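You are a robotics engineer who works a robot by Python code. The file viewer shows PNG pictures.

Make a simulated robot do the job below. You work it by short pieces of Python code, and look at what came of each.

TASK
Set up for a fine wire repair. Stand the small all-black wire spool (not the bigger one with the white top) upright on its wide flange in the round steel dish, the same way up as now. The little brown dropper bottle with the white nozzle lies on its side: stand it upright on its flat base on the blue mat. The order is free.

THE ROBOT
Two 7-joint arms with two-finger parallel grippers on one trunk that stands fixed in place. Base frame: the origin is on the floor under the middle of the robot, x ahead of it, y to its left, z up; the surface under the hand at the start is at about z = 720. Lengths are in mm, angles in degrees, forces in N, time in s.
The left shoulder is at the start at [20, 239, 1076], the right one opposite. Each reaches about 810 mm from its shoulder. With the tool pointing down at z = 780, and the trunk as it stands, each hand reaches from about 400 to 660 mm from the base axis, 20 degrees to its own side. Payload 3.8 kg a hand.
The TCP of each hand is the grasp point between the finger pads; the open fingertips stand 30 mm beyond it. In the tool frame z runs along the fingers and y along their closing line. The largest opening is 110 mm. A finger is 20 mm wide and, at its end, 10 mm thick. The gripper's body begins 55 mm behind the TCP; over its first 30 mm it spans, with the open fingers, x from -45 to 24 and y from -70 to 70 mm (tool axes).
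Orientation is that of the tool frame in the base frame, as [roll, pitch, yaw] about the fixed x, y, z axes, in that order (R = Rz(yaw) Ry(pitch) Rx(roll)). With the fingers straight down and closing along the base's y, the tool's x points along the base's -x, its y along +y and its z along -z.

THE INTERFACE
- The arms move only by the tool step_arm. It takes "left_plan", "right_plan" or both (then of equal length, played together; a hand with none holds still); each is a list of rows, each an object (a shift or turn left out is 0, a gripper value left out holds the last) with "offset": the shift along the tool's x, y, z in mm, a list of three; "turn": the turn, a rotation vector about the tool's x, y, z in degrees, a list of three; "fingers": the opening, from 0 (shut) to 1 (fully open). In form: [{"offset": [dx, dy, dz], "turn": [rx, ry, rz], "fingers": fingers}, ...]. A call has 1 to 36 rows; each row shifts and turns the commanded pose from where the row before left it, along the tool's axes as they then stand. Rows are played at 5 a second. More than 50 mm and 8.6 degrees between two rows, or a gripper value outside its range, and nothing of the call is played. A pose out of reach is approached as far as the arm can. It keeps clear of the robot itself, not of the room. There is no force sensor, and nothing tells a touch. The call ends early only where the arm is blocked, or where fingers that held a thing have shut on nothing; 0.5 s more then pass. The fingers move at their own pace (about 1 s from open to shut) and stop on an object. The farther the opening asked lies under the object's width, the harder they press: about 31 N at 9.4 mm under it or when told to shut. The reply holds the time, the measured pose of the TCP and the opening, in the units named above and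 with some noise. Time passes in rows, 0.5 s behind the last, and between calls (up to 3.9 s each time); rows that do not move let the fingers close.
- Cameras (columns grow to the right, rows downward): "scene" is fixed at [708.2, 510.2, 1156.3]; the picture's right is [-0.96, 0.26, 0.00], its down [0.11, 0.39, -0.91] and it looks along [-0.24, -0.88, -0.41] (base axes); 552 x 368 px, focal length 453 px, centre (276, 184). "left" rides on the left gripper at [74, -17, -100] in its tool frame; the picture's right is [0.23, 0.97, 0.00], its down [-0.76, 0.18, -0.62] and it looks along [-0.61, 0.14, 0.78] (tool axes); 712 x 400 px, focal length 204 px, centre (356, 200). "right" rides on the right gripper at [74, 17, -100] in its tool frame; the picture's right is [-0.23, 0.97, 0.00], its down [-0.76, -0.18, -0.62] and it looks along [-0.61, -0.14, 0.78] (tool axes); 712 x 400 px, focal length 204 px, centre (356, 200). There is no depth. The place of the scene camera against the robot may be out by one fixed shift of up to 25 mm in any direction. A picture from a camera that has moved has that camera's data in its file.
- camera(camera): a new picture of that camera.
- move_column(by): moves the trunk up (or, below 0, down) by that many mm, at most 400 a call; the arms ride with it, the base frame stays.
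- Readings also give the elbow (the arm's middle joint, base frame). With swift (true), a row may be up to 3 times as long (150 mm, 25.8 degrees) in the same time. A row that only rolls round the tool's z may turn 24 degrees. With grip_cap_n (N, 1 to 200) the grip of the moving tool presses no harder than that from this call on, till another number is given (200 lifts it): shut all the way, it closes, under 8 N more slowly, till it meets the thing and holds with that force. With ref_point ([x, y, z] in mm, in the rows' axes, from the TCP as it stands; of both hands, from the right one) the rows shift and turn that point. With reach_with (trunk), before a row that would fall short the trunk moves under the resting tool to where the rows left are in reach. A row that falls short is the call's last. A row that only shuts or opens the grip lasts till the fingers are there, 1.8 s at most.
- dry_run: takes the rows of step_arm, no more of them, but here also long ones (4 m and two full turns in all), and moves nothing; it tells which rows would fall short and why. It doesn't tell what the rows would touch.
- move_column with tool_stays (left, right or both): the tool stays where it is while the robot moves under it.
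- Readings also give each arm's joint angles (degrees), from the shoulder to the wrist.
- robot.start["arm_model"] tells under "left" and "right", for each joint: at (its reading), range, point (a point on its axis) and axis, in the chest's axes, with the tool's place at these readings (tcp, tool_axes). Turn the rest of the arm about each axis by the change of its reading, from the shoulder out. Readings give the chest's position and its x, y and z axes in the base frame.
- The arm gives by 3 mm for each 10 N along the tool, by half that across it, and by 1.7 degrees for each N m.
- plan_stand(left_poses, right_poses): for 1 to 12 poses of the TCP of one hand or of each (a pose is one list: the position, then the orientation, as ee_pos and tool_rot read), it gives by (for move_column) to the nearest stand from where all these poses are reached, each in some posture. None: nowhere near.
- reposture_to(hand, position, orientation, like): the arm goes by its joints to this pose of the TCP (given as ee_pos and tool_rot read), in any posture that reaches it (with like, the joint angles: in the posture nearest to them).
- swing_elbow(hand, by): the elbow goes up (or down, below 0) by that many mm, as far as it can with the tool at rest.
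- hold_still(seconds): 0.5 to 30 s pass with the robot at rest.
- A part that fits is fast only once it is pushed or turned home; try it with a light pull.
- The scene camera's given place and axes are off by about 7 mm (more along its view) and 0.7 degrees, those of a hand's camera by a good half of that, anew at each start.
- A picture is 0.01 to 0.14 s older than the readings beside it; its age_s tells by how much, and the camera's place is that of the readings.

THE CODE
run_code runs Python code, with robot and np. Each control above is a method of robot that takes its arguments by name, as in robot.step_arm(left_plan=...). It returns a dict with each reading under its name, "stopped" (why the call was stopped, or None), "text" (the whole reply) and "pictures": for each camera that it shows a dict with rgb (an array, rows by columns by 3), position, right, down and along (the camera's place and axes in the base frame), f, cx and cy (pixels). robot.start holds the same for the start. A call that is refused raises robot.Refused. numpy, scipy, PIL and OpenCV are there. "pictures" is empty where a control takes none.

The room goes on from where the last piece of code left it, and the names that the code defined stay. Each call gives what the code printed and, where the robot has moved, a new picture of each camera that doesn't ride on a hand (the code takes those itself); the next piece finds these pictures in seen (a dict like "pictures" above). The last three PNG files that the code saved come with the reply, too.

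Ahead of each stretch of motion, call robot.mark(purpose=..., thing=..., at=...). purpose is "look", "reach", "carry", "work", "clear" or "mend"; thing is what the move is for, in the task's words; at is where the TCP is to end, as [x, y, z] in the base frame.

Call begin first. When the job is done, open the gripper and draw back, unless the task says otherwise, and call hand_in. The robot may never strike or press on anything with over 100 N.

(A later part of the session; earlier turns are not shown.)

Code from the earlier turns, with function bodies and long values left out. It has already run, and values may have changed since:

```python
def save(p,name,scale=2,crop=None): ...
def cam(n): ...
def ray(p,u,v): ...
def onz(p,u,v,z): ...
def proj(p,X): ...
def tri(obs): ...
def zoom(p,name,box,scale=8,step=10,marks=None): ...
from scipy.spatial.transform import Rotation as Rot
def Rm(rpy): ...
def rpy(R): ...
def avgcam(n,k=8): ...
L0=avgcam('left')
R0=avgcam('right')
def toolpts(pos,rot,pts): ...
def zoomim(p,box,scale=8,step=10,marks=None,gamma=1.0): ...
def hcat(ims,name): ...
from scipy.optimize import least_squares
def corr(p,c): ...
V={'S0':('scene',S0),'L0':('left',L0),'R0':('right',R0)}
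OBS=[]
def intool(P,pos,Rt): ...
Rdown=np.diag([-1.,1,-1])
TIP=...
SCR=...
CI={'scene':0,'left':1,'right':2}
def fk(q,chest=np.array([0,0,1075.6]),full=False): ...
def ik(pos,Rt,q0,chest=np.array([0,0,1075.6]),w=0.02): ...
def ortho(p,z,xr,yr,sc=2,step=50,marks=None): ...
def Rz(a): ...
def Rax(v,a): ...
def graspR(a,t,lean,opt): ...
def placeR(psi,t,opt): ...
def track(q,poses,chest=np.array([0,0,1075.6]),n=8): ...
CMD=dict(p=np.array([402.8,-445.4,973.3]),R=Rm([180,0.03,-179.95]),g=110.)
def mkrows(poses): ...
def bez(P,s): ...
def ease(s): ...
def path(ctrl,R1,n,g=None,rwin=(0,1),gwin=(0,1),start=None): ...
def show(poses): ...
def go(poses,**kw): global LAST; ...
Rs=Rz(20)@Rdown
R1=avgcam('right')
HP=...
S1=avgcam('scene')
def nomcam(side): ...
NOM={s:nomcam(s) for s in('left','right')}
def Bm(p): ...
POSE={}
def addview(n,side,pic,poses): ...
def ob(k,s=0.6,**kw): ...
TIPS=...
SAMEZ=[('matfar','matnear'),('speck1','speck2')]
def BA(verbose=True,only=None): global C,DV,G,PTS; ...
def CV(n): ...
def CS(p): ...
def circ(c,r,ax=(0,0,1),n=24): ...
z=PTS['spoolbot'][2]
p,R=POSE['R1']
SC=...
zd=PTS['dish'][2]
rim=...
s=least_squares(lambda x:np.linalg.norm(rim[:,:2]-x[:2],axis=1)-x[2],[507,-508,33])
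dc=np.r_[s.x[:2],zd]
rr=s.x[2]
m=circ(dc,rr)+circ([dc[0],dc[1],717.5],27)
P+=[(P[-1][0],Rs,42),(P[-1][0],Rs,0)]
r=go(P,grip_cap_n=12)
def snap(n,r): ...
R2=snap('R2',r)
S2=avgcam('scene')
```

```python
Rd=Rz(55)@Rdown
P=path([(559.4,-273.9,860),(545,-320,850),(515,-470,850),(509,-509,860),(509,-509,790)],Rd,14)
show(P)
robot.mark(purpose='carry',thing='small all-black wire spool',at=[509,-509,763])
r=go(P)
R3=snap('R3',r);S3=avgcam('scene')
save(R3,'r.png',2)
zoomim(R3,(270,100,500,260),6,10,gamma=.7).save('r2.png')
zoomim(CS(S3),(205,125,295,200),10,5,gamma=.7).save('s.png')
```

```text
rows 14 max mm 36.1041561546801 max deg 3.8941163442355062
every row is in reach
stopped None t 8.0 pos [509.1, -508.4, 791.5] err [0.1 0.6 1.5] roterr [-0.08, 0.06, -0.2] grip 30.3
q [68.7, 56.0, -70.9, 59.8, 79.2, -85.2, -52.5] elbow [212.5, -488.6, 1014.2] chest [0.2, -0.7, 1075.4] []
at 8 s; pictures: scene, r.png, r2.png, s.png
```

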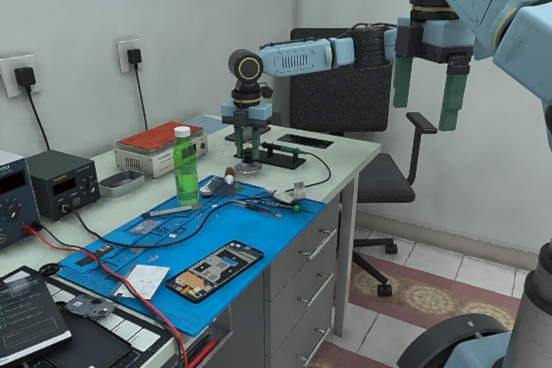

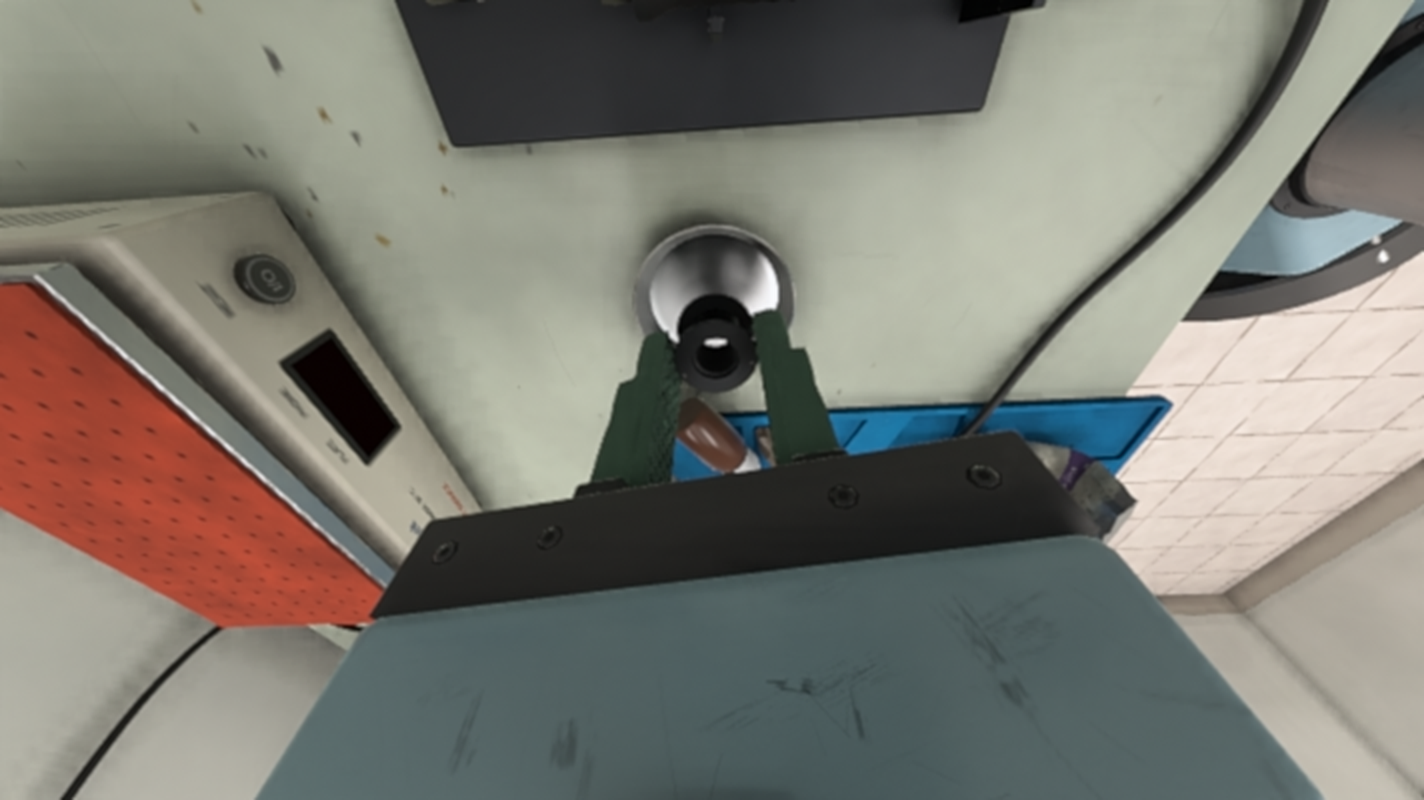

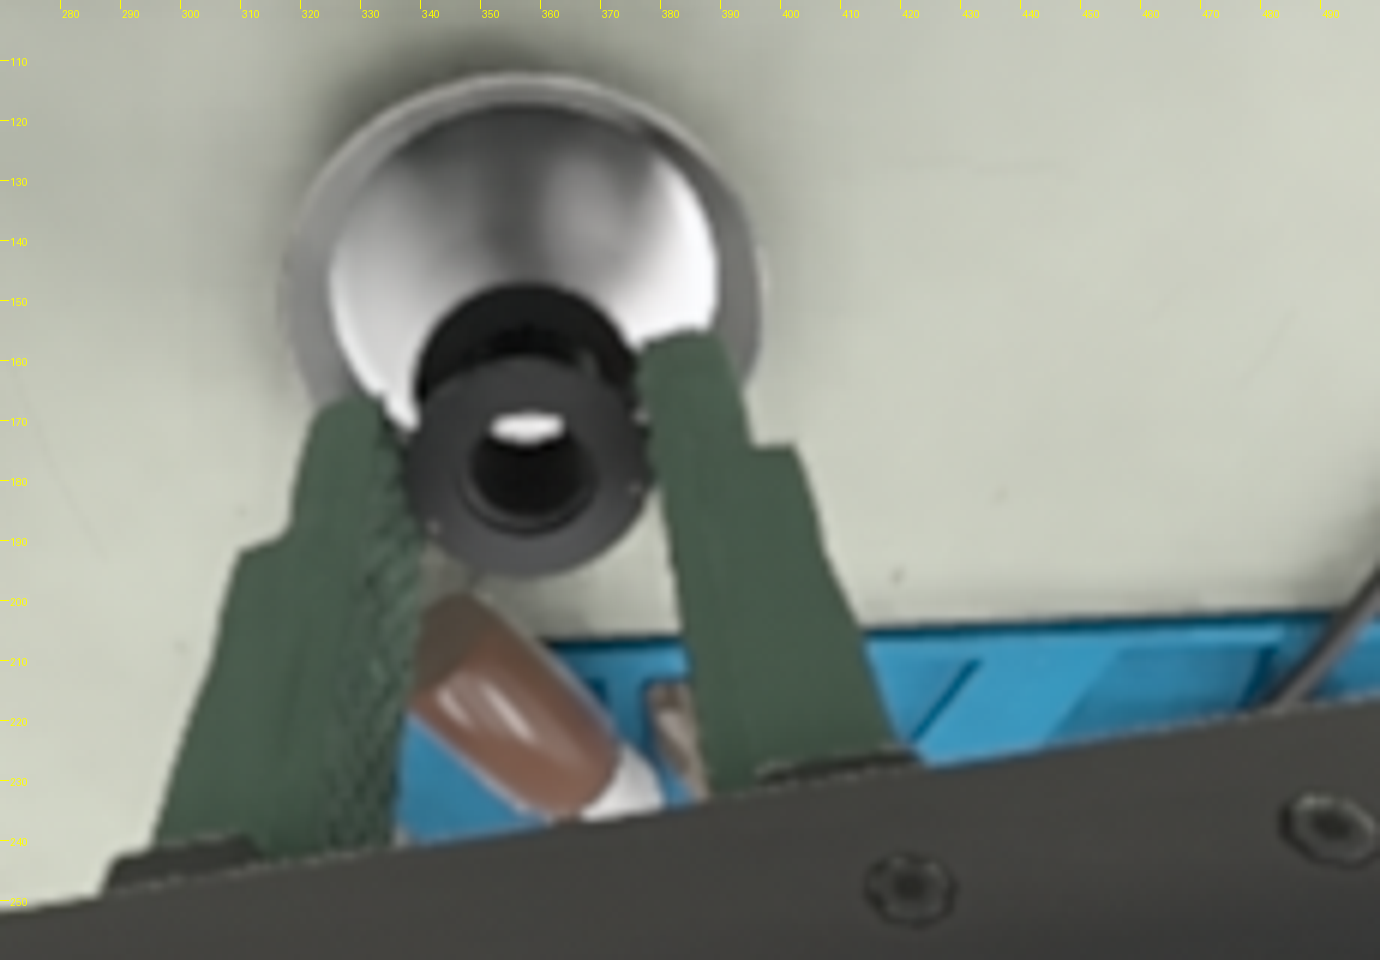

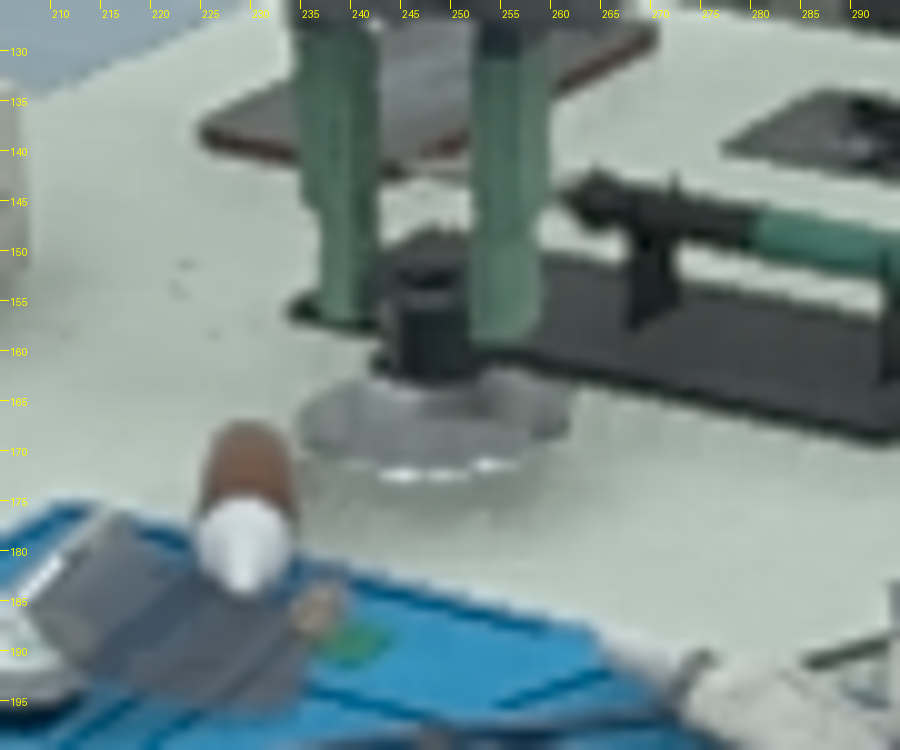

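```python
for k in('speck1','speck2','matnear','dish'):print(k,proj(CV('R3'),PTS[k]),proj(CV('R2'),PTS[k]))
ob('speck1',R3=(419.5,195.7));ob('matnear',1,R3=(586.5,201.5))
ob('st1',1,R3=(227.5,73.5),R0=(255.5,167.7),S0=(233.7,155.7));ob('st2',1,R3=(491,55),R0=(330,103.5),L0=(64,50))
ob('white',R2=(278.2,211.8))
ob('n15',.5,R1=(318,131),R2=(310.3,148.3))
BA()
def fitcirc(obs,x0):
    def f(x):
        r=[]
        for n,uvs in obs:
            c=CV(n) if isinstance(n,str) else n
            for u,v in uvs:r.append(np.linalg.norm(onz(c,u,v,x[2])[:2]-x[:2])-x[3])
        return np.array(r)
    s=least_squares(f,x0);return s.x,s.fun
rim1=[(30,0.5),(55,22),(71,40),(83,60),(90,80),(87,93),(78,99.5),(66,100.7),(50,98),(30,89),(2,71)]
rim3=[(357,112.3),(340,115.3),(326,124.5),(317,150),(320.5,166),(375,116),(390,128),(396.7,148),(395,162)]
fl1=[(1,42),(20,60.5),(40,75),(60,86),(75,90),(85,90)]
fl3=[(357,117.2),(340,121.5),(329,132),(325,146),(328,159),(336,170),(376,122.5),(386,133),(389.5,146)]
print(fitcirc([('R1',rim1),('R3',rim3)],[509,-509,732,34]))
print(fitcirc([('R1',fl1),('R3',fl3)],[509,-509,720,29]))
zoomim(R2,(0,40,330,260),4,20,gamma=.8).save('r2.png')
```

```text
speck1 [403.8 179.1] [64.1 41.4]
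speck2 [419.2 196.5] [123.2  55.8]
matnear [586.4 201.7] [ 394.  -388.4]
dish [358.9 153.5] [-80.1  36.8]
cost 153.42337033397519 118
[[-15.23, -0.93, -8.01, -0.43, 0.48, -0.1], [0.85, 0.56, -6.41, -0.24, 0.41, -0.1], [-1.7, -1.39, -3.57, -0.14, 0.15, 0.02]] [  9.6  30.   23.5 -62.6  24.6  44.7]
ball [ 460.5 -267.3  732. ] sd [0.8 0.9 1.2] [('S0', [0.1, -0.3]), ('L0', [0.3, 0.5]), ('R0', [-0.3, -0.4])]
base [ 560.4 -480.9  738.5] sd [1.8 2.9 2.8] [('S0', [-0.3, 0.0]), ('L0', [2.0, -0.4]), ('R0', [0.0, -0.1]), ('R1', [-1.3, 0.3])]
bigspool [ 628.4 -391.2  739.9] sd [2.5 2.6 2.9] [('S0', [-0.4, -0.1]), ('L0', [-0.2, -0.4]), ('R0', [0.3, -0.1])]
dish [ 508.  -507.4  733. ] sd [1.1 1.5 1.5] [('S0', [0.2, -0.1]), ('L0', [0.2, -0.3]), ('R0', [-0.1, 0.5])]
gcap [ 669.6 -376.   882.7] sd [2.9 3.8 2.9] [('S0', [0.3, 0.7]), ('L0', [-0.3, 0.5])]
glue [ 501.4 -363.3  737.8] sd [0.7 0.9 1.3] [('S0', [0.0, -0.4]), ('L0', [0.9, -0.3]), ('R0', [0.1, -0.1]), ('R1', [-0.9, 0.4])]
matfar [ 601.8 -502.1  723.3] sd [1.  1.5 1.1] [('S0', [0.3, 0.2]), ('L0', [-0.1, -0.6]), ('R0', [-1.1, 0.2]), ('R1', [0.4, 0.2])]
matnear [ 389.7 -285.   723.1] sd [0.7 0.9 1. ] [('S0', [-0.3, 0.8]), ('L0', [-0.8, -0.1]), ('R0', [0.3, 0.1]), ('R3', [0.6, 0.8])]
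n15 [ 542.8 -308.1  737.9] sd [3.7 1.5 8.6] [('R1', [-0.0, -0.0]), ('R2', [0.0, 0.0])]
speck1 [ 500.4 -437.1  734. ] sd [0.6 0.8 1. ] [('R1', [-0.2, -0.7]), ('R0', [6.7, 0.9]), ('L0', [0.9, 3.1]), ('R3', [-0.6, -0.8])]
speck2 [ 503.6 -409.8  733.9] sd [0.7 0.9 1.1] [('R1', [0.0, -0.3]), ('L0', [-0.2, 2.7])]
spoolbot [ 558.5 -273.6  721.5] sd [0.8 0.7 1.2] [('R1', [-0.0, 0.1]), ('S0', [0.2, 0.1])]
spooltop [ 559.4 -273.4  743.4] sd [0.7 0.6 1. ] [('R1', [0.0, -0.0]), ('S0', [-0.0, 0.0]), ('L0', [-0.1, 0.0])]
st1 [ 525.9 -617.1  724.7] sd [1.6 1.5 3.1] [('R3', [0.3, -1.1]), ('R0', [32.7, 15.4]), ('S0', [-0.4, -0.2])]
st2 [ 397.7 -487.2  721.6] sd [0.9 0.9 1.5] [('R3', [-0.5, 1.0]), ('R0', [-0.3, -1.0]), ('L0', [-0.6, -1.5])]
tip [ 572.7 -412.1  737.4] sd [0.9 1.1 1.4] [('S0', [0.1, 0.4]), ('L0', [-0.5, -0.3]), ('R0', [0.2, -0.6]), ('R1', [-0.0, 0.4])]
twz [ 497.  -260.1  723. ] sd [0.7 0.8 1.5] [('R1', [0.5, 0.3]), ('L0', [-0.6, -0.2]), ('R0', [-0.7, -0.4]), ('S0', [-0.1, -0.1])]
white [ 618.9 -342.7  721.9] sd [1.  0.8 1.2] [('S0', [-0.2, -0.2]), ('L0', [-0.1, -0.3]), ('R0', [-0.1, -0.1]), ('R1', [0.3, 0.2]), ('R2', [-0.1, -0.1])]
(array([ 509.9, -510.1,  731.3,   34.5]), array([ 0.1,  0.1,  0.3, -0.3,  0.2, -0. , -0. ,  0. ,  0.6,  0.1,  0.1,
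       -0.1,  0.1,  0.4, -0.7, -0.4,  0.1,  0.1, -0.4, -0. ]))
(array([ 510. , -509.2,  720.6,   28.8]), array([ 0.9, -0.2, -1. , -0.3, -0.1,  0.3, -0.4,  0. ,  0.3,  0.2, -0.1,
        0.4, -0.2,  0.1,  0.1]))
at 8 s; pictures: r2.png
```

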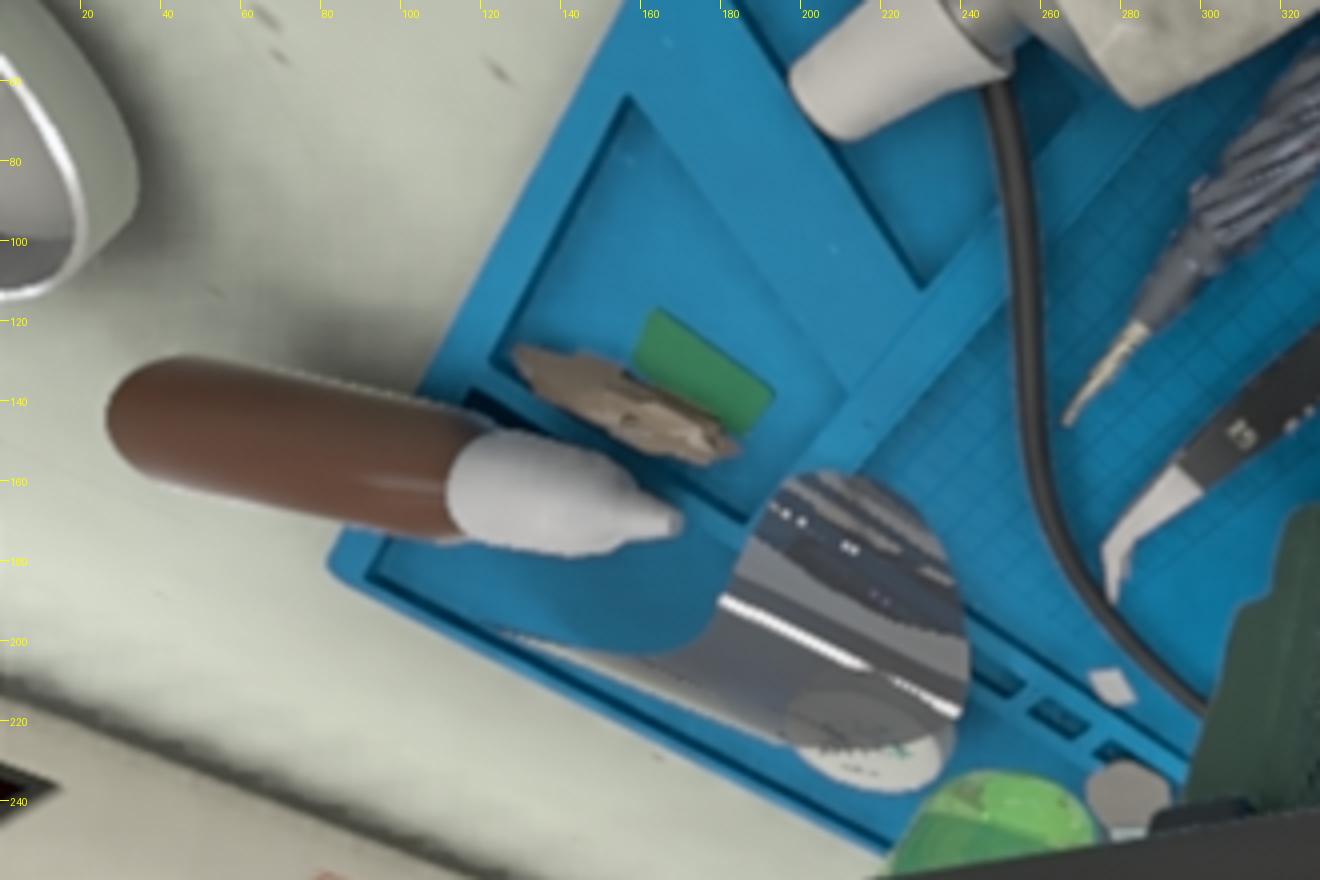

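```python
OBS[:]=[o for o in OBS if (o[0],o[1]) not in (('speck1','R3'),('st1','R0')) and o[0]!='n15']
ob('speck2',R3=(419.5,195.7),R2=(124.5,57.5));ob('speck1',1,R2=(65,42));ob('matfar',R2=(81.5,182));ob('tip',R2=(169,170.3));ob('glue',1.5,R2=(205,67))
ob('cA',R1=(199,61.3),R2=(157,63.7))
ob('chip1',R1=(199.7,104.7),R2=(164,116.8),L0=(153,144.3),R0=(388.5,168.3));ob('chip2',R1=(222,123.5),R2=(194,138),L0=(163,151.3),R0=(396.2,173))
BA()
print(fitcirc([('R1',rim1),('R3',rim3)],[509,-509,732,34]))
print(fitcirc([('R1',fl1),('R3',fl3)],[509,-509,720,29]))
# spool in the tool frame
q=corr(NOM['right'],C[2])
for z in(19,21,23):
    a_,b_=onz(q,337.3,177.5,z),onz(q,378.3,177.5,z);print(z,onz(q,357.8,179.3,z),np.linalg.norm(a_-b_))
```

```text
cost 27.153993141538926 136
[[-15.09, -1.61, -8.89, -0.49, 0.45, -0.08], [0.87, 0.8, -6.68, -0.22, 0.4, -0.02], [-1.58, -1.06, -3.81, -0.08, 0.08, 0.01]] [  9.6  29.7  23.4 -62.9  24.7  44.7]
ball [ 460.4 -267.8  731.2] sd [0.8 0.9 1.2] [('S0', [0.2, -0.2]), ('L0', [0.2, 0.5]), ('R0', [-0.3, -0.3])]
base [ 560.9 -482.4  737.3] sd [1.8 2.9 2.8] [('S0', [-0.4, 0.1]), ('L0', [2.0, -0.2]), ('R0', [0.1, 0.2]), ('R1', [-1.3, -0.1])]
bigspool [ 628.7 -392.3  738.8] sd [2.5 2.6 2.9] [('S0', [-0.4, 0.0]), ('L0', [-0.3, -0.4]), ('R0', [0.4, -0.1])]
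cA [ 506.1 -398.4  724.8] sd [0.8 2.8 3.8] [('R1', [0.0, 0.4]), ('R2', [-0.0, -0.3])]
chip1 [ 538.6 -410.8  721.7] sd [0.8 1.2 1.6] [('R1', [-0.1, 0.2]), ('R2', [0.1, -0.1]), ('L0', [-0.2, -0.3]), ('R0', [0.1, -0.1])]
chip2 [ 553.  -397.2  720.2] sd [0.9 1.2 1.7] [('R1', [-0.1, -0.2]), ('R2', [-0.0, 0.3]), ('L0', [0.2, 0.2]), ('R0', [-0.1, -0.4])]
dish [ 508.  -508.8  731.7] sd [1.1 1.5 1.5] [('S0', [0.3, 0.0]), ('L0', [0.1, -0.3]), ('R0', [-0.0, 0.5])]
gcap [ 669.9 -377.   882.1] sd [2.9 3.8 2.9] [('S0', [0.3, 0.8]), ('L0', [-0.3, 0.6])]
glue [ 502.  -364.1  736.5] sd [0.6 0.9 1.3] [('S0', [-0.2, -0.1]), ('L0', [1.1, -0.1]), ('R0', [0.1, 0.2]), ('R1', [-0.8, 0.6]), ('R2', [-0.3, -1.6])]
matfar [ 602.1 -502.7  723.2] sd [0.9 1.4 1. ] [('S0', [0.3, 0.0]), ('L0', [-0.1, -0.1]), ('R0', [-0.7, 0.6]), ('R1', [0.2, 0.1]), ('R2', [0.1, -0.2])]
matnear [ 389.4 -285.1  723. ] sd [0.7 0.9 1. ] [('S0', [-0.2, 0.6]), ('L0', [-0.9, 0.0]), ('R0', [0.7, 0.2]), ('R3', [0.3, -0.3])]
speck1 [ 502.9 -451.4  718.2] sd [0.6 0.9 1. ] [('R1', [-0.2, -0.5]), ('R0', [-0.3, 0.1]), ('L0', [0.3, 0.3]), ('R2', [0.3, 0.7])]
speck2 [ 506.4 -421.6  718.1] sd [0.6 0.7 0.9] [('R1', [-0.0, -0.0]), ('L0', [0.2, 0.1]), ('R3', [-0.1, 0.2]), ('R2', [-0.1, -0.1])]
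spoolbot [ 558.9 -273.9  721.1] sd [0.8 0.7 1.2] [('R1', [-0.0, 0.1]), ('S0', [0.1, 0.1])]
spooltop [ 559.8 -273.7  743. ] sd [0.6 0.6 1. ] [('R1', [0.0, -0.1]), ('S0', [-0.1, 0.0]), ('L0', [-0.1, 0.3])]
st1 [ 527.2 -616.5  724.9] sd [1.6 1.4 3.1] [('R3', [0.2, -0.1]), ('S0', [-0.7, -0.4])]
st2 [ 397.7 -486.8  722.2] sd [0.8 0.9 1.5] [('R3', [-0.4, 0.3]), ('R0', [0.6, -0.5]), ('L0', [-0.6, -0.8])]
tip [ 573.4 -413.2  735.7] sd [0.9 1.1 1.3] [('S0', [-0.1, 0.8]), ('L0', [-0.2, -0.1]), ('R0', [0.2, -0.5]), ('R1', [0.3, -0.0]), ('R2', [-0.4, 0.3])]
twz [ 497.4 -260.4  722.1] sd [0.7 0.7 1.5] [('R1', [0.4, 0.1]), ('L0', [-0.6, -0.0]), ('R0', [-0.5, -0.2]), ('S0', [-0.2, 0.1])]
white [ 619.4 -343.4  721.1] sd [1.  0.8 1.2] [('S0', [-0.2, -0.1]), ('L0', [-0.2, -0.2]), ('R0', [0.1, 0.2]), ('R1', [0.0, -0.1]), ('R2', [0.1, -0.1])]
(array([ 510.1, -509.5,  732.1,   34.5]), array([ 0.1,  0.1,  0.3, -0.3,  0.2, -0.1, -0.1, -0. ,  0.5,  0.1,  0.1,
       -0.2,  0.1,  0.4, -0.6, -0.2,  0. ,  0.1, -0.4,  0.1]))
(array([ 510.2, -508.6,  721.4,   28.7]), array([ 0.9, -0.2, -1. , -0.4, -0.2,  0.2, -0.5, -0. ,  0.3,  0.3,  0. ,
        0.6, -0.2,  0.1,  0.1]))
19 [ 0.5  0.  19. ] 28.805571745263574
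21 [-0.8 -0.3 21. ] 29.279259004346358
23 [-2.  -0.5 23. ] 29.752946263429152
at 8 s; pictures: none, as the robot has not moved
```

```python
robot.mark(purpose='carry',thing='small all-black wire spool',at=[509.5,-509.7,763])
P=path([(509.5,-509.7,780),(509.5,-509.7,763.2)],Rd,5)
P+=[(P[-1][0],Rd,0)]
r=go(P)
R4=snap('R4',r)
robot.mark(purpose='clear',thing='small all-black wire spool',at=[509.5,-509.7,763])
r=go([(CMD['p'],Rd,39)])
R5=snap('R5',r);S5=avgcam('scene')
hcat([zoomim(R4,(295,110,425,250),5,10,gamma=.6),zoomim(R5,(295,110,425,250),5,10,gamma=.6)],'r.png')
zoomim(CS(S5),(205,135,295,205),10,5,gamma=.7).save('s.png')
SIL={'R1':[(110,114.3),(135,119.5),(158,124.5),(108,141),(132,147.5),(155,153)],
'R2':[(50,129),(80,134),(110,139),(45,162),(75,168.5),(105,175)],
'R3':[(350,199.8),(361,209),(370,219),(339.5,219.5),(350,229),(358,235.5)],
'R0':[(358,182.8),(375,182.3),(358,193.8),(375,193)],
'L0':[(113,145),(130,149.7),(112,156),(130,161.7)],
'S0':[(225,174),(234.3,174)]}
def axis(x): return np.array([x[0],-455,x[1]]),Rz(x[2])@[np.cos(np.radians(x[3])),0,np.sin(np.radians(x[3]))]
def fitcyl():
    def f(x):
        c,a=axis(x);r=[]
        for n,uvs in SIL.items():
            p=CV(n)
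            for uv in uvs:
                o,d=ray(p,*uv);m=np.cross(d,a);m/=np.linalg.norm(m)
                r.append((abs((o-c)@m)-x[4])*p['f']/((c-o)@p['along']))
        e=PTS['tip']-c;r+=list((e-a*(e@a))/.7)
        return np.array(r)
    s=least_squares(f,[565,737,79,0,10.5]);print(s.x,s.fun);return s.x
cy=fitcyl();c0,a=axis(cy)
def along(n,uv):
    o,d=ray(CV(n),*uv);t=np.linalg.lstsq(np.c_[a,-d],o-c0,rcond=None)[0];return t[0]
print(along('R0',(356,188.3)),along('R0',(376.5,187.7)),along('R0',(390.5,187)),(PTS['tip']-c0)@a)
```

```text
stopped None t 9.3 pos [509.4, -510.4, 765.5] err [-0.1 -0.7  2.3] roterr [-0.06, -0.08, -0.3] grip 30.3
q [66.3, 54.8, -70.8, 57.4, 78.9, -82.2, -53.7] elbow [213.9, -486.7, 1002.6] chest [-0.2, -0.4, 1075.5] []
stopped None t 9.9 pos [509.9, -509.3, 764.5] err [0.4 0.4 1.3] roterr [-0.17, -0.25, -0.0] grip 39.3
q [66.1, 54.8, -70.8, 57.5, 78.9, -82.0, -53.9] elbow [213.9, -486.7, 1002.6] chest [-0.1, -0.4, 1075.4] []
[566.  736.5  80.2  -1.2  11.7] [-0.5  0.3  0.9 -1.   0.1  0.6 -1.1  0.4  2.1 -0.4  0.2  0.9 -0.8  0.
 -1.1 -0.4  0.2  0.1 -0.2 -0.7 -0.3 -0.1 -0.5 -0.2 -0.4  0.2 -0.7  0.1
  0.3 -0.   0.1]
-27.9381340801965 13.862764179160099 42.3642968888629 42.50917489542867
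at 10 s; pictures: scene, r.png, s.png
```

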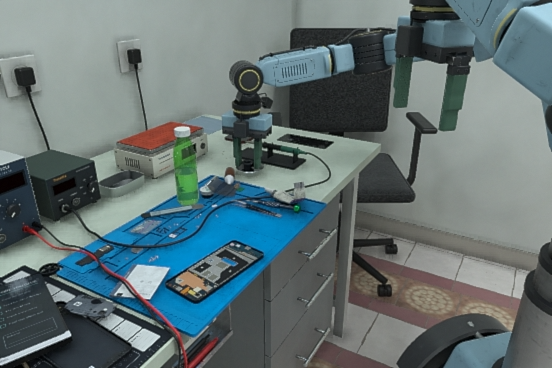

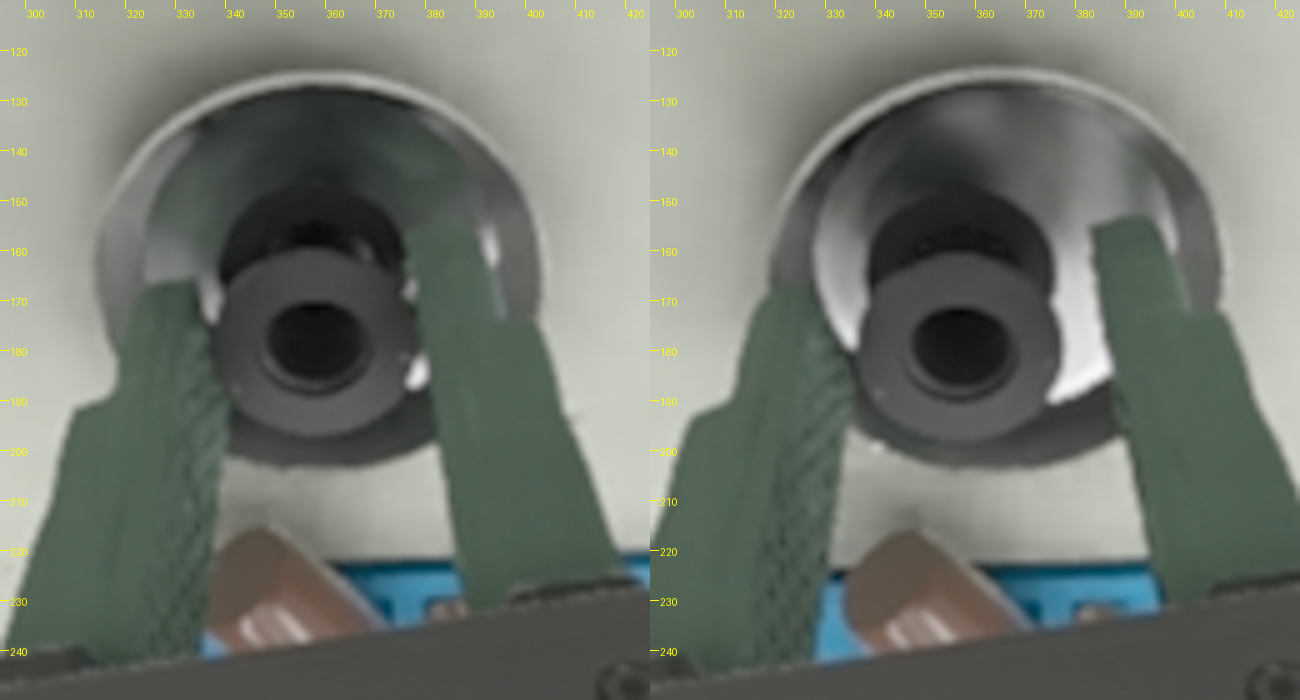

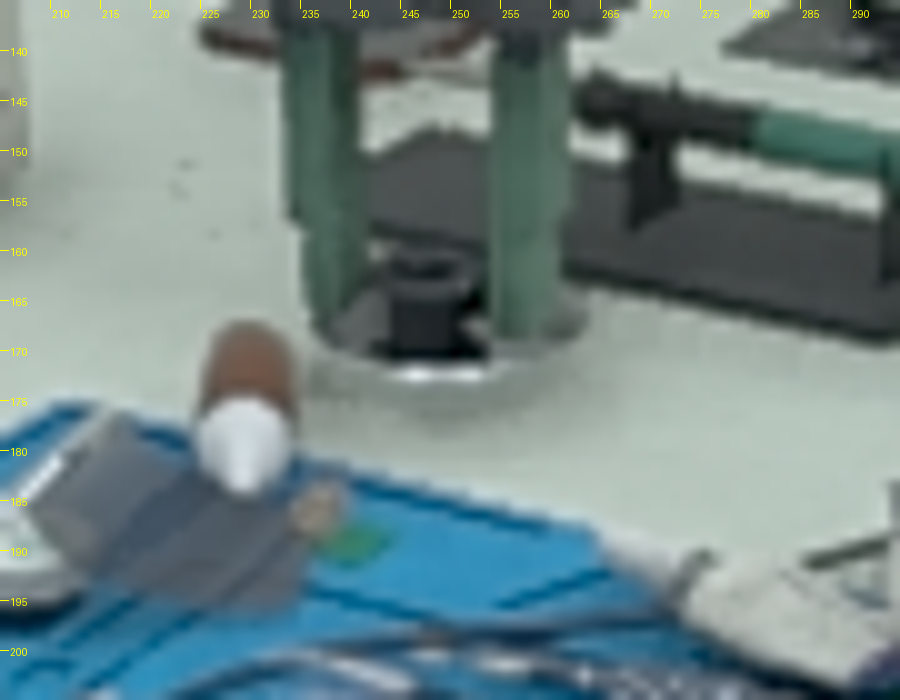

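```python
def T(**kw): return tri([(CV(n),*uv) for n,uv in kw.items()])
print('film end',T(R1=(160,171.5),R0=(370.5,200.5),L0=(135.5,170.7),R2=(121,196.5)))
print('tan a',T(R1=(170,113),R0=(376.5,176.3),L0=(139,146.8),R2=(128,126.5)))
print('tan b',T(R1=(213,135),R0=(392.5,178.5),L0=(159.5,155.7),R2=(184.5,152)))
for z in(724,750):
    print(z,[onz(CV('R0'),u,v,z) for u,v in[(380,200.5),(394,198),(398,188),(401,179),(392,207),(408,203),(413,193)]])
print(fitcirc([('R5',[(364,123.5),(340,130),(325,143.5),(319,163),(388,130),(404,146),(409.5,163),(364,203.5),(345,201)])],[509,-509,732,34]))
rimn=np.array([onz(CV('R5'),u,v,732) for u,v in[(364,123.5),(340,130),(325,143.5),(319,163),(388,130),(404,146),(409.5,163),(364,203.5),(345,201)]])
s=least_squares(lambda x:np.linalg.norm(rimn[:,:2]-x[:2],axis=1)-x[2],[507,-508,33]);print(s.x,s.fun)
# green bottle profile
for v,(u0,u1) in {131:(174,190),139:(176,191),146:(173.5,195),160:(174,196.5),180:(175.5,197.5),198:(177,198.7)}.items():
    P_=[]
    for u in(u0,u1):
        o,d=ray(CV('S0'),u,v);P_.append(o+d*(-379-o[1])/d[1])
    print(v,P_)
m=circ(c0-28*a,11.5,a)+circ(c0+14*a,11.5,a)+[c0+42.4*a]
hcat([zoomim(CV('R1'),(80,90,280,220),4,10,marks=m),zoomim(CV('R3'),(325,185,395,250),8,10,marks=m)],'a.png')
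hcat([zoomim(CV('R0'),(345,160,435,230),8,10,marks=m+circ([668,-379,722],22)),zoomim(CV('R5'),(320,195,390,255),8,10,marks=m)],'b.png')
```

```text
film end (array([ 602.3, -459.2,  736. ]), [array([1.9, 0.7]), array([0.4, 0.8]), array([-2.1, -1.2]), array([ 3. , -0.6])])
tan a (array([ 548.4, -436.8,  724.8]), [array([-0.3,  1.2]), array([ 0.1, -0.6]), array([ 0. , -0.5]), array([-0.4,  1.5])])
tan b (array([ 563.7, -406.3,  722.8]), [array([ 0.6, -0.2]), array([-0.1,  0.1]), array([-0.3,  0.1]), array([ 0.1, -0.1])])
724 [array([ 614.2, -440. ,  724. ]), array([ 614.2, -408.9,  724. ]), array([ 589.2, -397.7,  724. ]), array([ 568. , -389.4,  724. ]), array([ 639.3, -416.3,  724. ]), array([ 635.6, -379.9,  724. ]), array([ 609.8, -367.4,  724. ])]
750 [array([ 593. , -439.2,  750. ]), array([ 593. , -410.4,  750. ]), array([ 569.8, -400. ,  750. ]), array([ 550.2, -392.4,  750. ]), array([ 616.2, -417.2,  750. ]), array([ 612.8, -383.5,  750. ]), array([ 588.9, -372. ,  750. ])]
(array([ 452.1, -563.5,  866.4,    0. ]), array([ 0.,  0.,  0., -0., -0., -0.,  0., -0.,  0.]))
[ 506.4 -507.4   33.8] [ 0.2  0.1  0.1 -0.4 -0.2 -0.4  0.4 -0.3  0.4]
131 [array([ 686.3, -379. ,  880.3]), array([ 654.8, -379. ,  877.7])]
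139 [array([ 683.8, -379. ,  863.3]), array([ 654. , -379. ,  860.7])]
146 [array([ 690.1, -379. ,  848.9]), array([ 647. , -379. ,  844.9])]
160 [array([ 691.7, -379. ,  818.5]), array([ 646. , -379. ,  813.9])]
180 [array([ 692.6, -379. ,  773.6]), array([ 647. , -379. ,  768.3])]
198 [array([ 693. , -379. ,  731.5]), array([ 647.3, -379. ,  725.6])]
at 10 s; pictures: a.png, b.png
```

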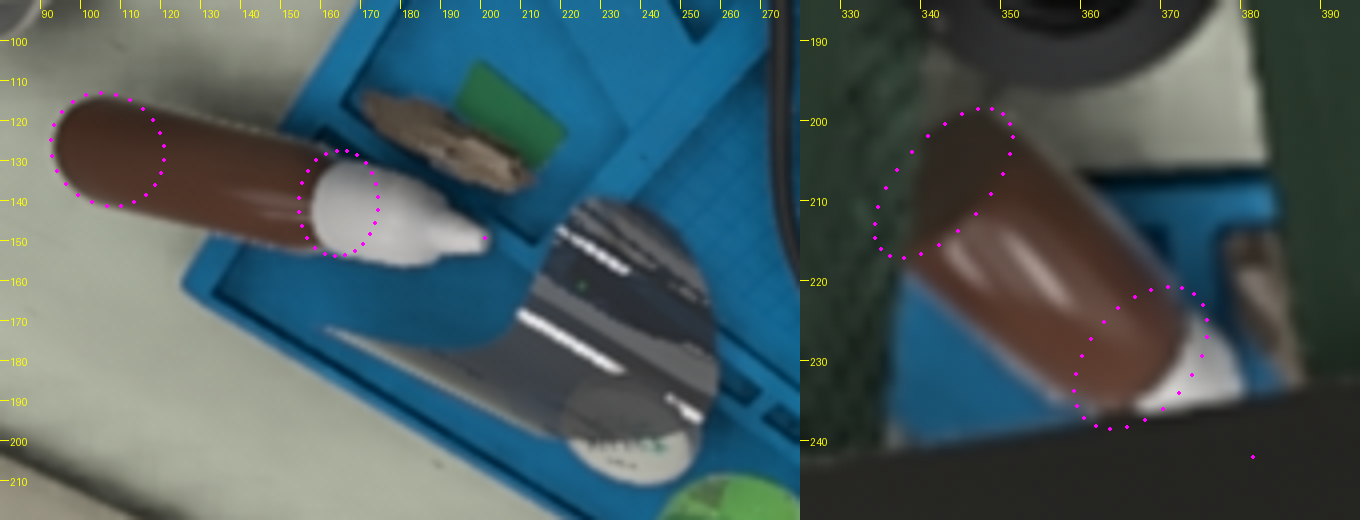

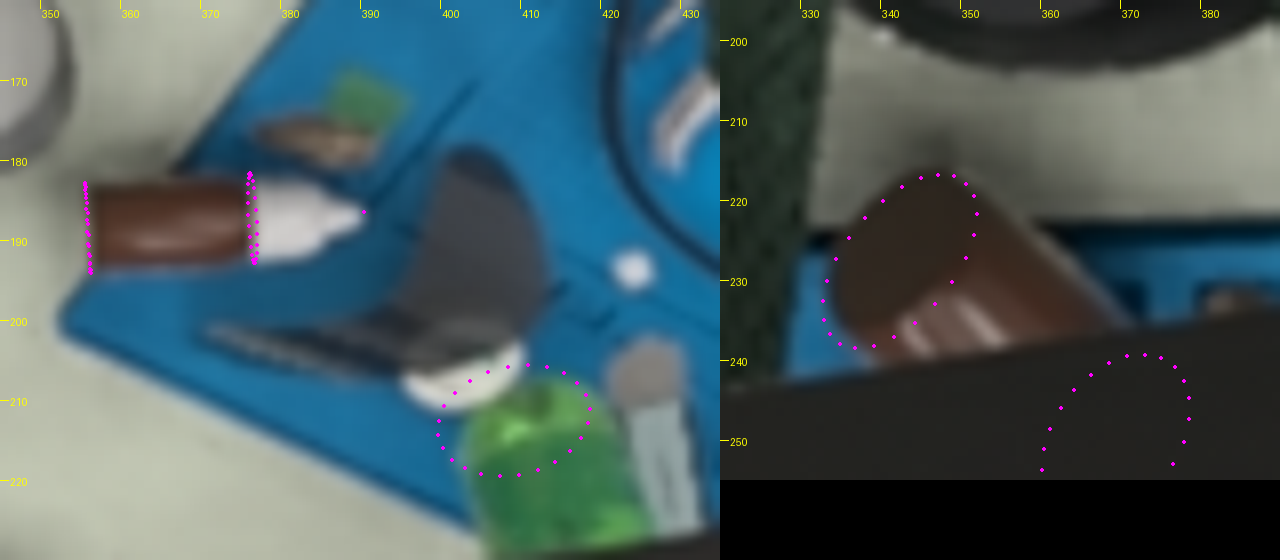

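```python
def boxpts(xr,yr,zr,n=7): return np.array([(x,y,z) for x in np.linspace(*xr,n) for y in np.linspace(*yr,n) for z in np.linspace(*zr,n)])
HAND={'body':boxpts((-26,26),(-57,57),(-110,-55)),'motor':boxpts((-47,-24),(-35,35),(-105,-55)),
'neck':np.array([q for z in np.linspace(-160,-110,5) for q in circ([0,0,z],40)]),
'wrist':np.array([q for z in np.linspace(-59,59,11) for q in circ([0,0,-190+z],np.sqrt(3600-z*z))]),
'cam':boxpts((68,104),(0,42),(-135,-98))}
def clr(p,R):
    o={}
    for k,Q in HAND.items():
        W=p+Q@R.T;dr=np.linalg.norm(W[:,:2]-[670,-375],axis=1)
        d1=np.hypot(np.maximum(dr-23,0),np.maximum(W[:,2]-855,0));d2=np.hypot(np.maximum(dr-16,0),np.maximum(W[:,2]-888,0))
        o[k]=round(float(np.minimum(d1,d2).min()))
    return o
Gp=c0-2*a
for t,lean in((28,0),(28,8),(25,8),(30,10)):
    Rg=graspR(a,t,lean,-1);print(t,lean,Rg[:,2]*100,clr(Gp-23*Rg[:,2],Rg))
TT=28
Rg=graspR(a,TT,9,-1);pg=Gp-23*Rg[:,2]
upl=np.cross(Rg[:,1],a);upl*=np.sign(upl[2]);print(pg,upl*100)
P=path([CMD['p']+[0,0,55],CMD['p']+[5,5,65],pg+upl*75,pg+upl*32],Rg,11,g=33,rwin=(.2,1),gwin=(.4,.7))
show(P)
for p,R,g in P:print(p+30*R[:,2],g,clr(p,R))
```

```text
28 0 [ -8.3 -48.1 -87.3] {'body': 11, 'motor': 31, 'neck': 31, 'wrist': 21, 'cam': 106}
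28 8 [  3.8 -50.2 -86.4] {'body': 25, 'motor': 41, 'neck': 48, 'wrist': 45, 'cam': 124}
25 8 [  4.9 -45.7 -88.8] {'body': 27, 'motor': 42, 'neck': 50, 'wrist': 47, 'cam': 129}
30 10 [  6.  -53.6 -84.2] {'body': 28, 'motor': 42, 'neck': 50, 'wrist': 50, 'cam': 125}
[ 564.4 -445.4  756.4] [-15.1   4.7  98.7]
rows 11 max mm 19.903207836816083 max deg 6.751108696180847
every row is in reach
[ 509.5 -509.7  736.1] 39.0 {'body': 153, 'motor': 134, 'neck': 148, 'wrist': 145, 'cam': 253}
[ 509.6 -509.6  744.4] 39.0 {'body': 153, 'motor': 133, 'neck': 149, 'wrist': 148, 'cam': 253}
[ 510.2 -509.1  757.5] 39.0 {'body': 151, 'motor': 132, 'neck': 151, 'wrist': 151, 'cam': 253}
[ 512.8 -506.7  773.7] 39.0 {'body': 143, 'motor': 125, 'neck': 146, 'wrist': 150, 'cam': 248}
[ 520.3 -497.6  787.1] 37.90909090909091 {'body': 125, 'motor': 108, 'neck': 132, 'wrist': 139, 'cam': 233}
[ 531.4 -484.1  791.3] 36.09090909090909 {'body': 99, 'motor': 86, 'neck': 110, 'wrist': 120, 'cam': 208}
[ 542.6 -471.4  788.7] 34.27272727272727 {'body': 73, 'motor': 66, 'neck': 89, 'wrist': 101, 'cam': 183}
[ 552.  -462.3  781.4] 33.0 {'body': 51, 'motor': 52, 'neck': 72, 'wrist': 84, 'cam': 161}
[ 558.  -458.5  772. ] 33.0 {'body': 38, 'motor': 47, 'neck': 63, 'wrist': 72, 'cam': 146}
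[ 560.6 -458.5  764.7] 33.0 {'body': 33, 'motor': 46, 'neck': 61, 'wrist': 67, 'cam': 138}
[ 561.2 -459.   762.1] 33.0 {'body': 32, 'motor': 46, 'neck': 60, 'wrist': 65, 'cam': 136}
at 10 s; pictures: scene
```

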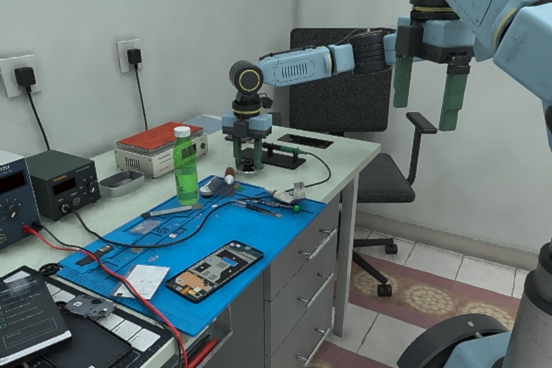

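```python
robot.mark(purpose='reach',thing='little brown dropper bottle',at=pg.round(1).tolist())
r=go(P)
R6=snap('R6',r);S6=avgcam('scene')
save(R6,'r.png',2)
fp=[pg+Rg@[x,y,30] for x in(-10,10) for y in(-26.5,-16.5,16.5,26.5)]+[pg+Rg@[x,y,0] for x in(-10,10) for y in(-33,33)]
zoomim(CV('R6'),(270,90,490,260),6,10,gamma=.7,marks=m+fp).save('r2.png')
zoomim(CS(S6),(160,70,310,210),6,10,gamma=.7).save('s.png')
```

```text
stopped None t 12.6 pos [559.9, -442.6, 787.2] err [ 0.3  1.3 -0.8] roterr [-0.13, 0.11, 0.06] grip 34.2
q [74.6, 42.3, -85.9, 65.0, 53.2, -89.5, -52.3] elbow [268.8, -433.8, 1009.7] chest [0.1, -0.6, 1075.1] []
at 13 s; pictures: scene, r.png, r2.png, s.png
```

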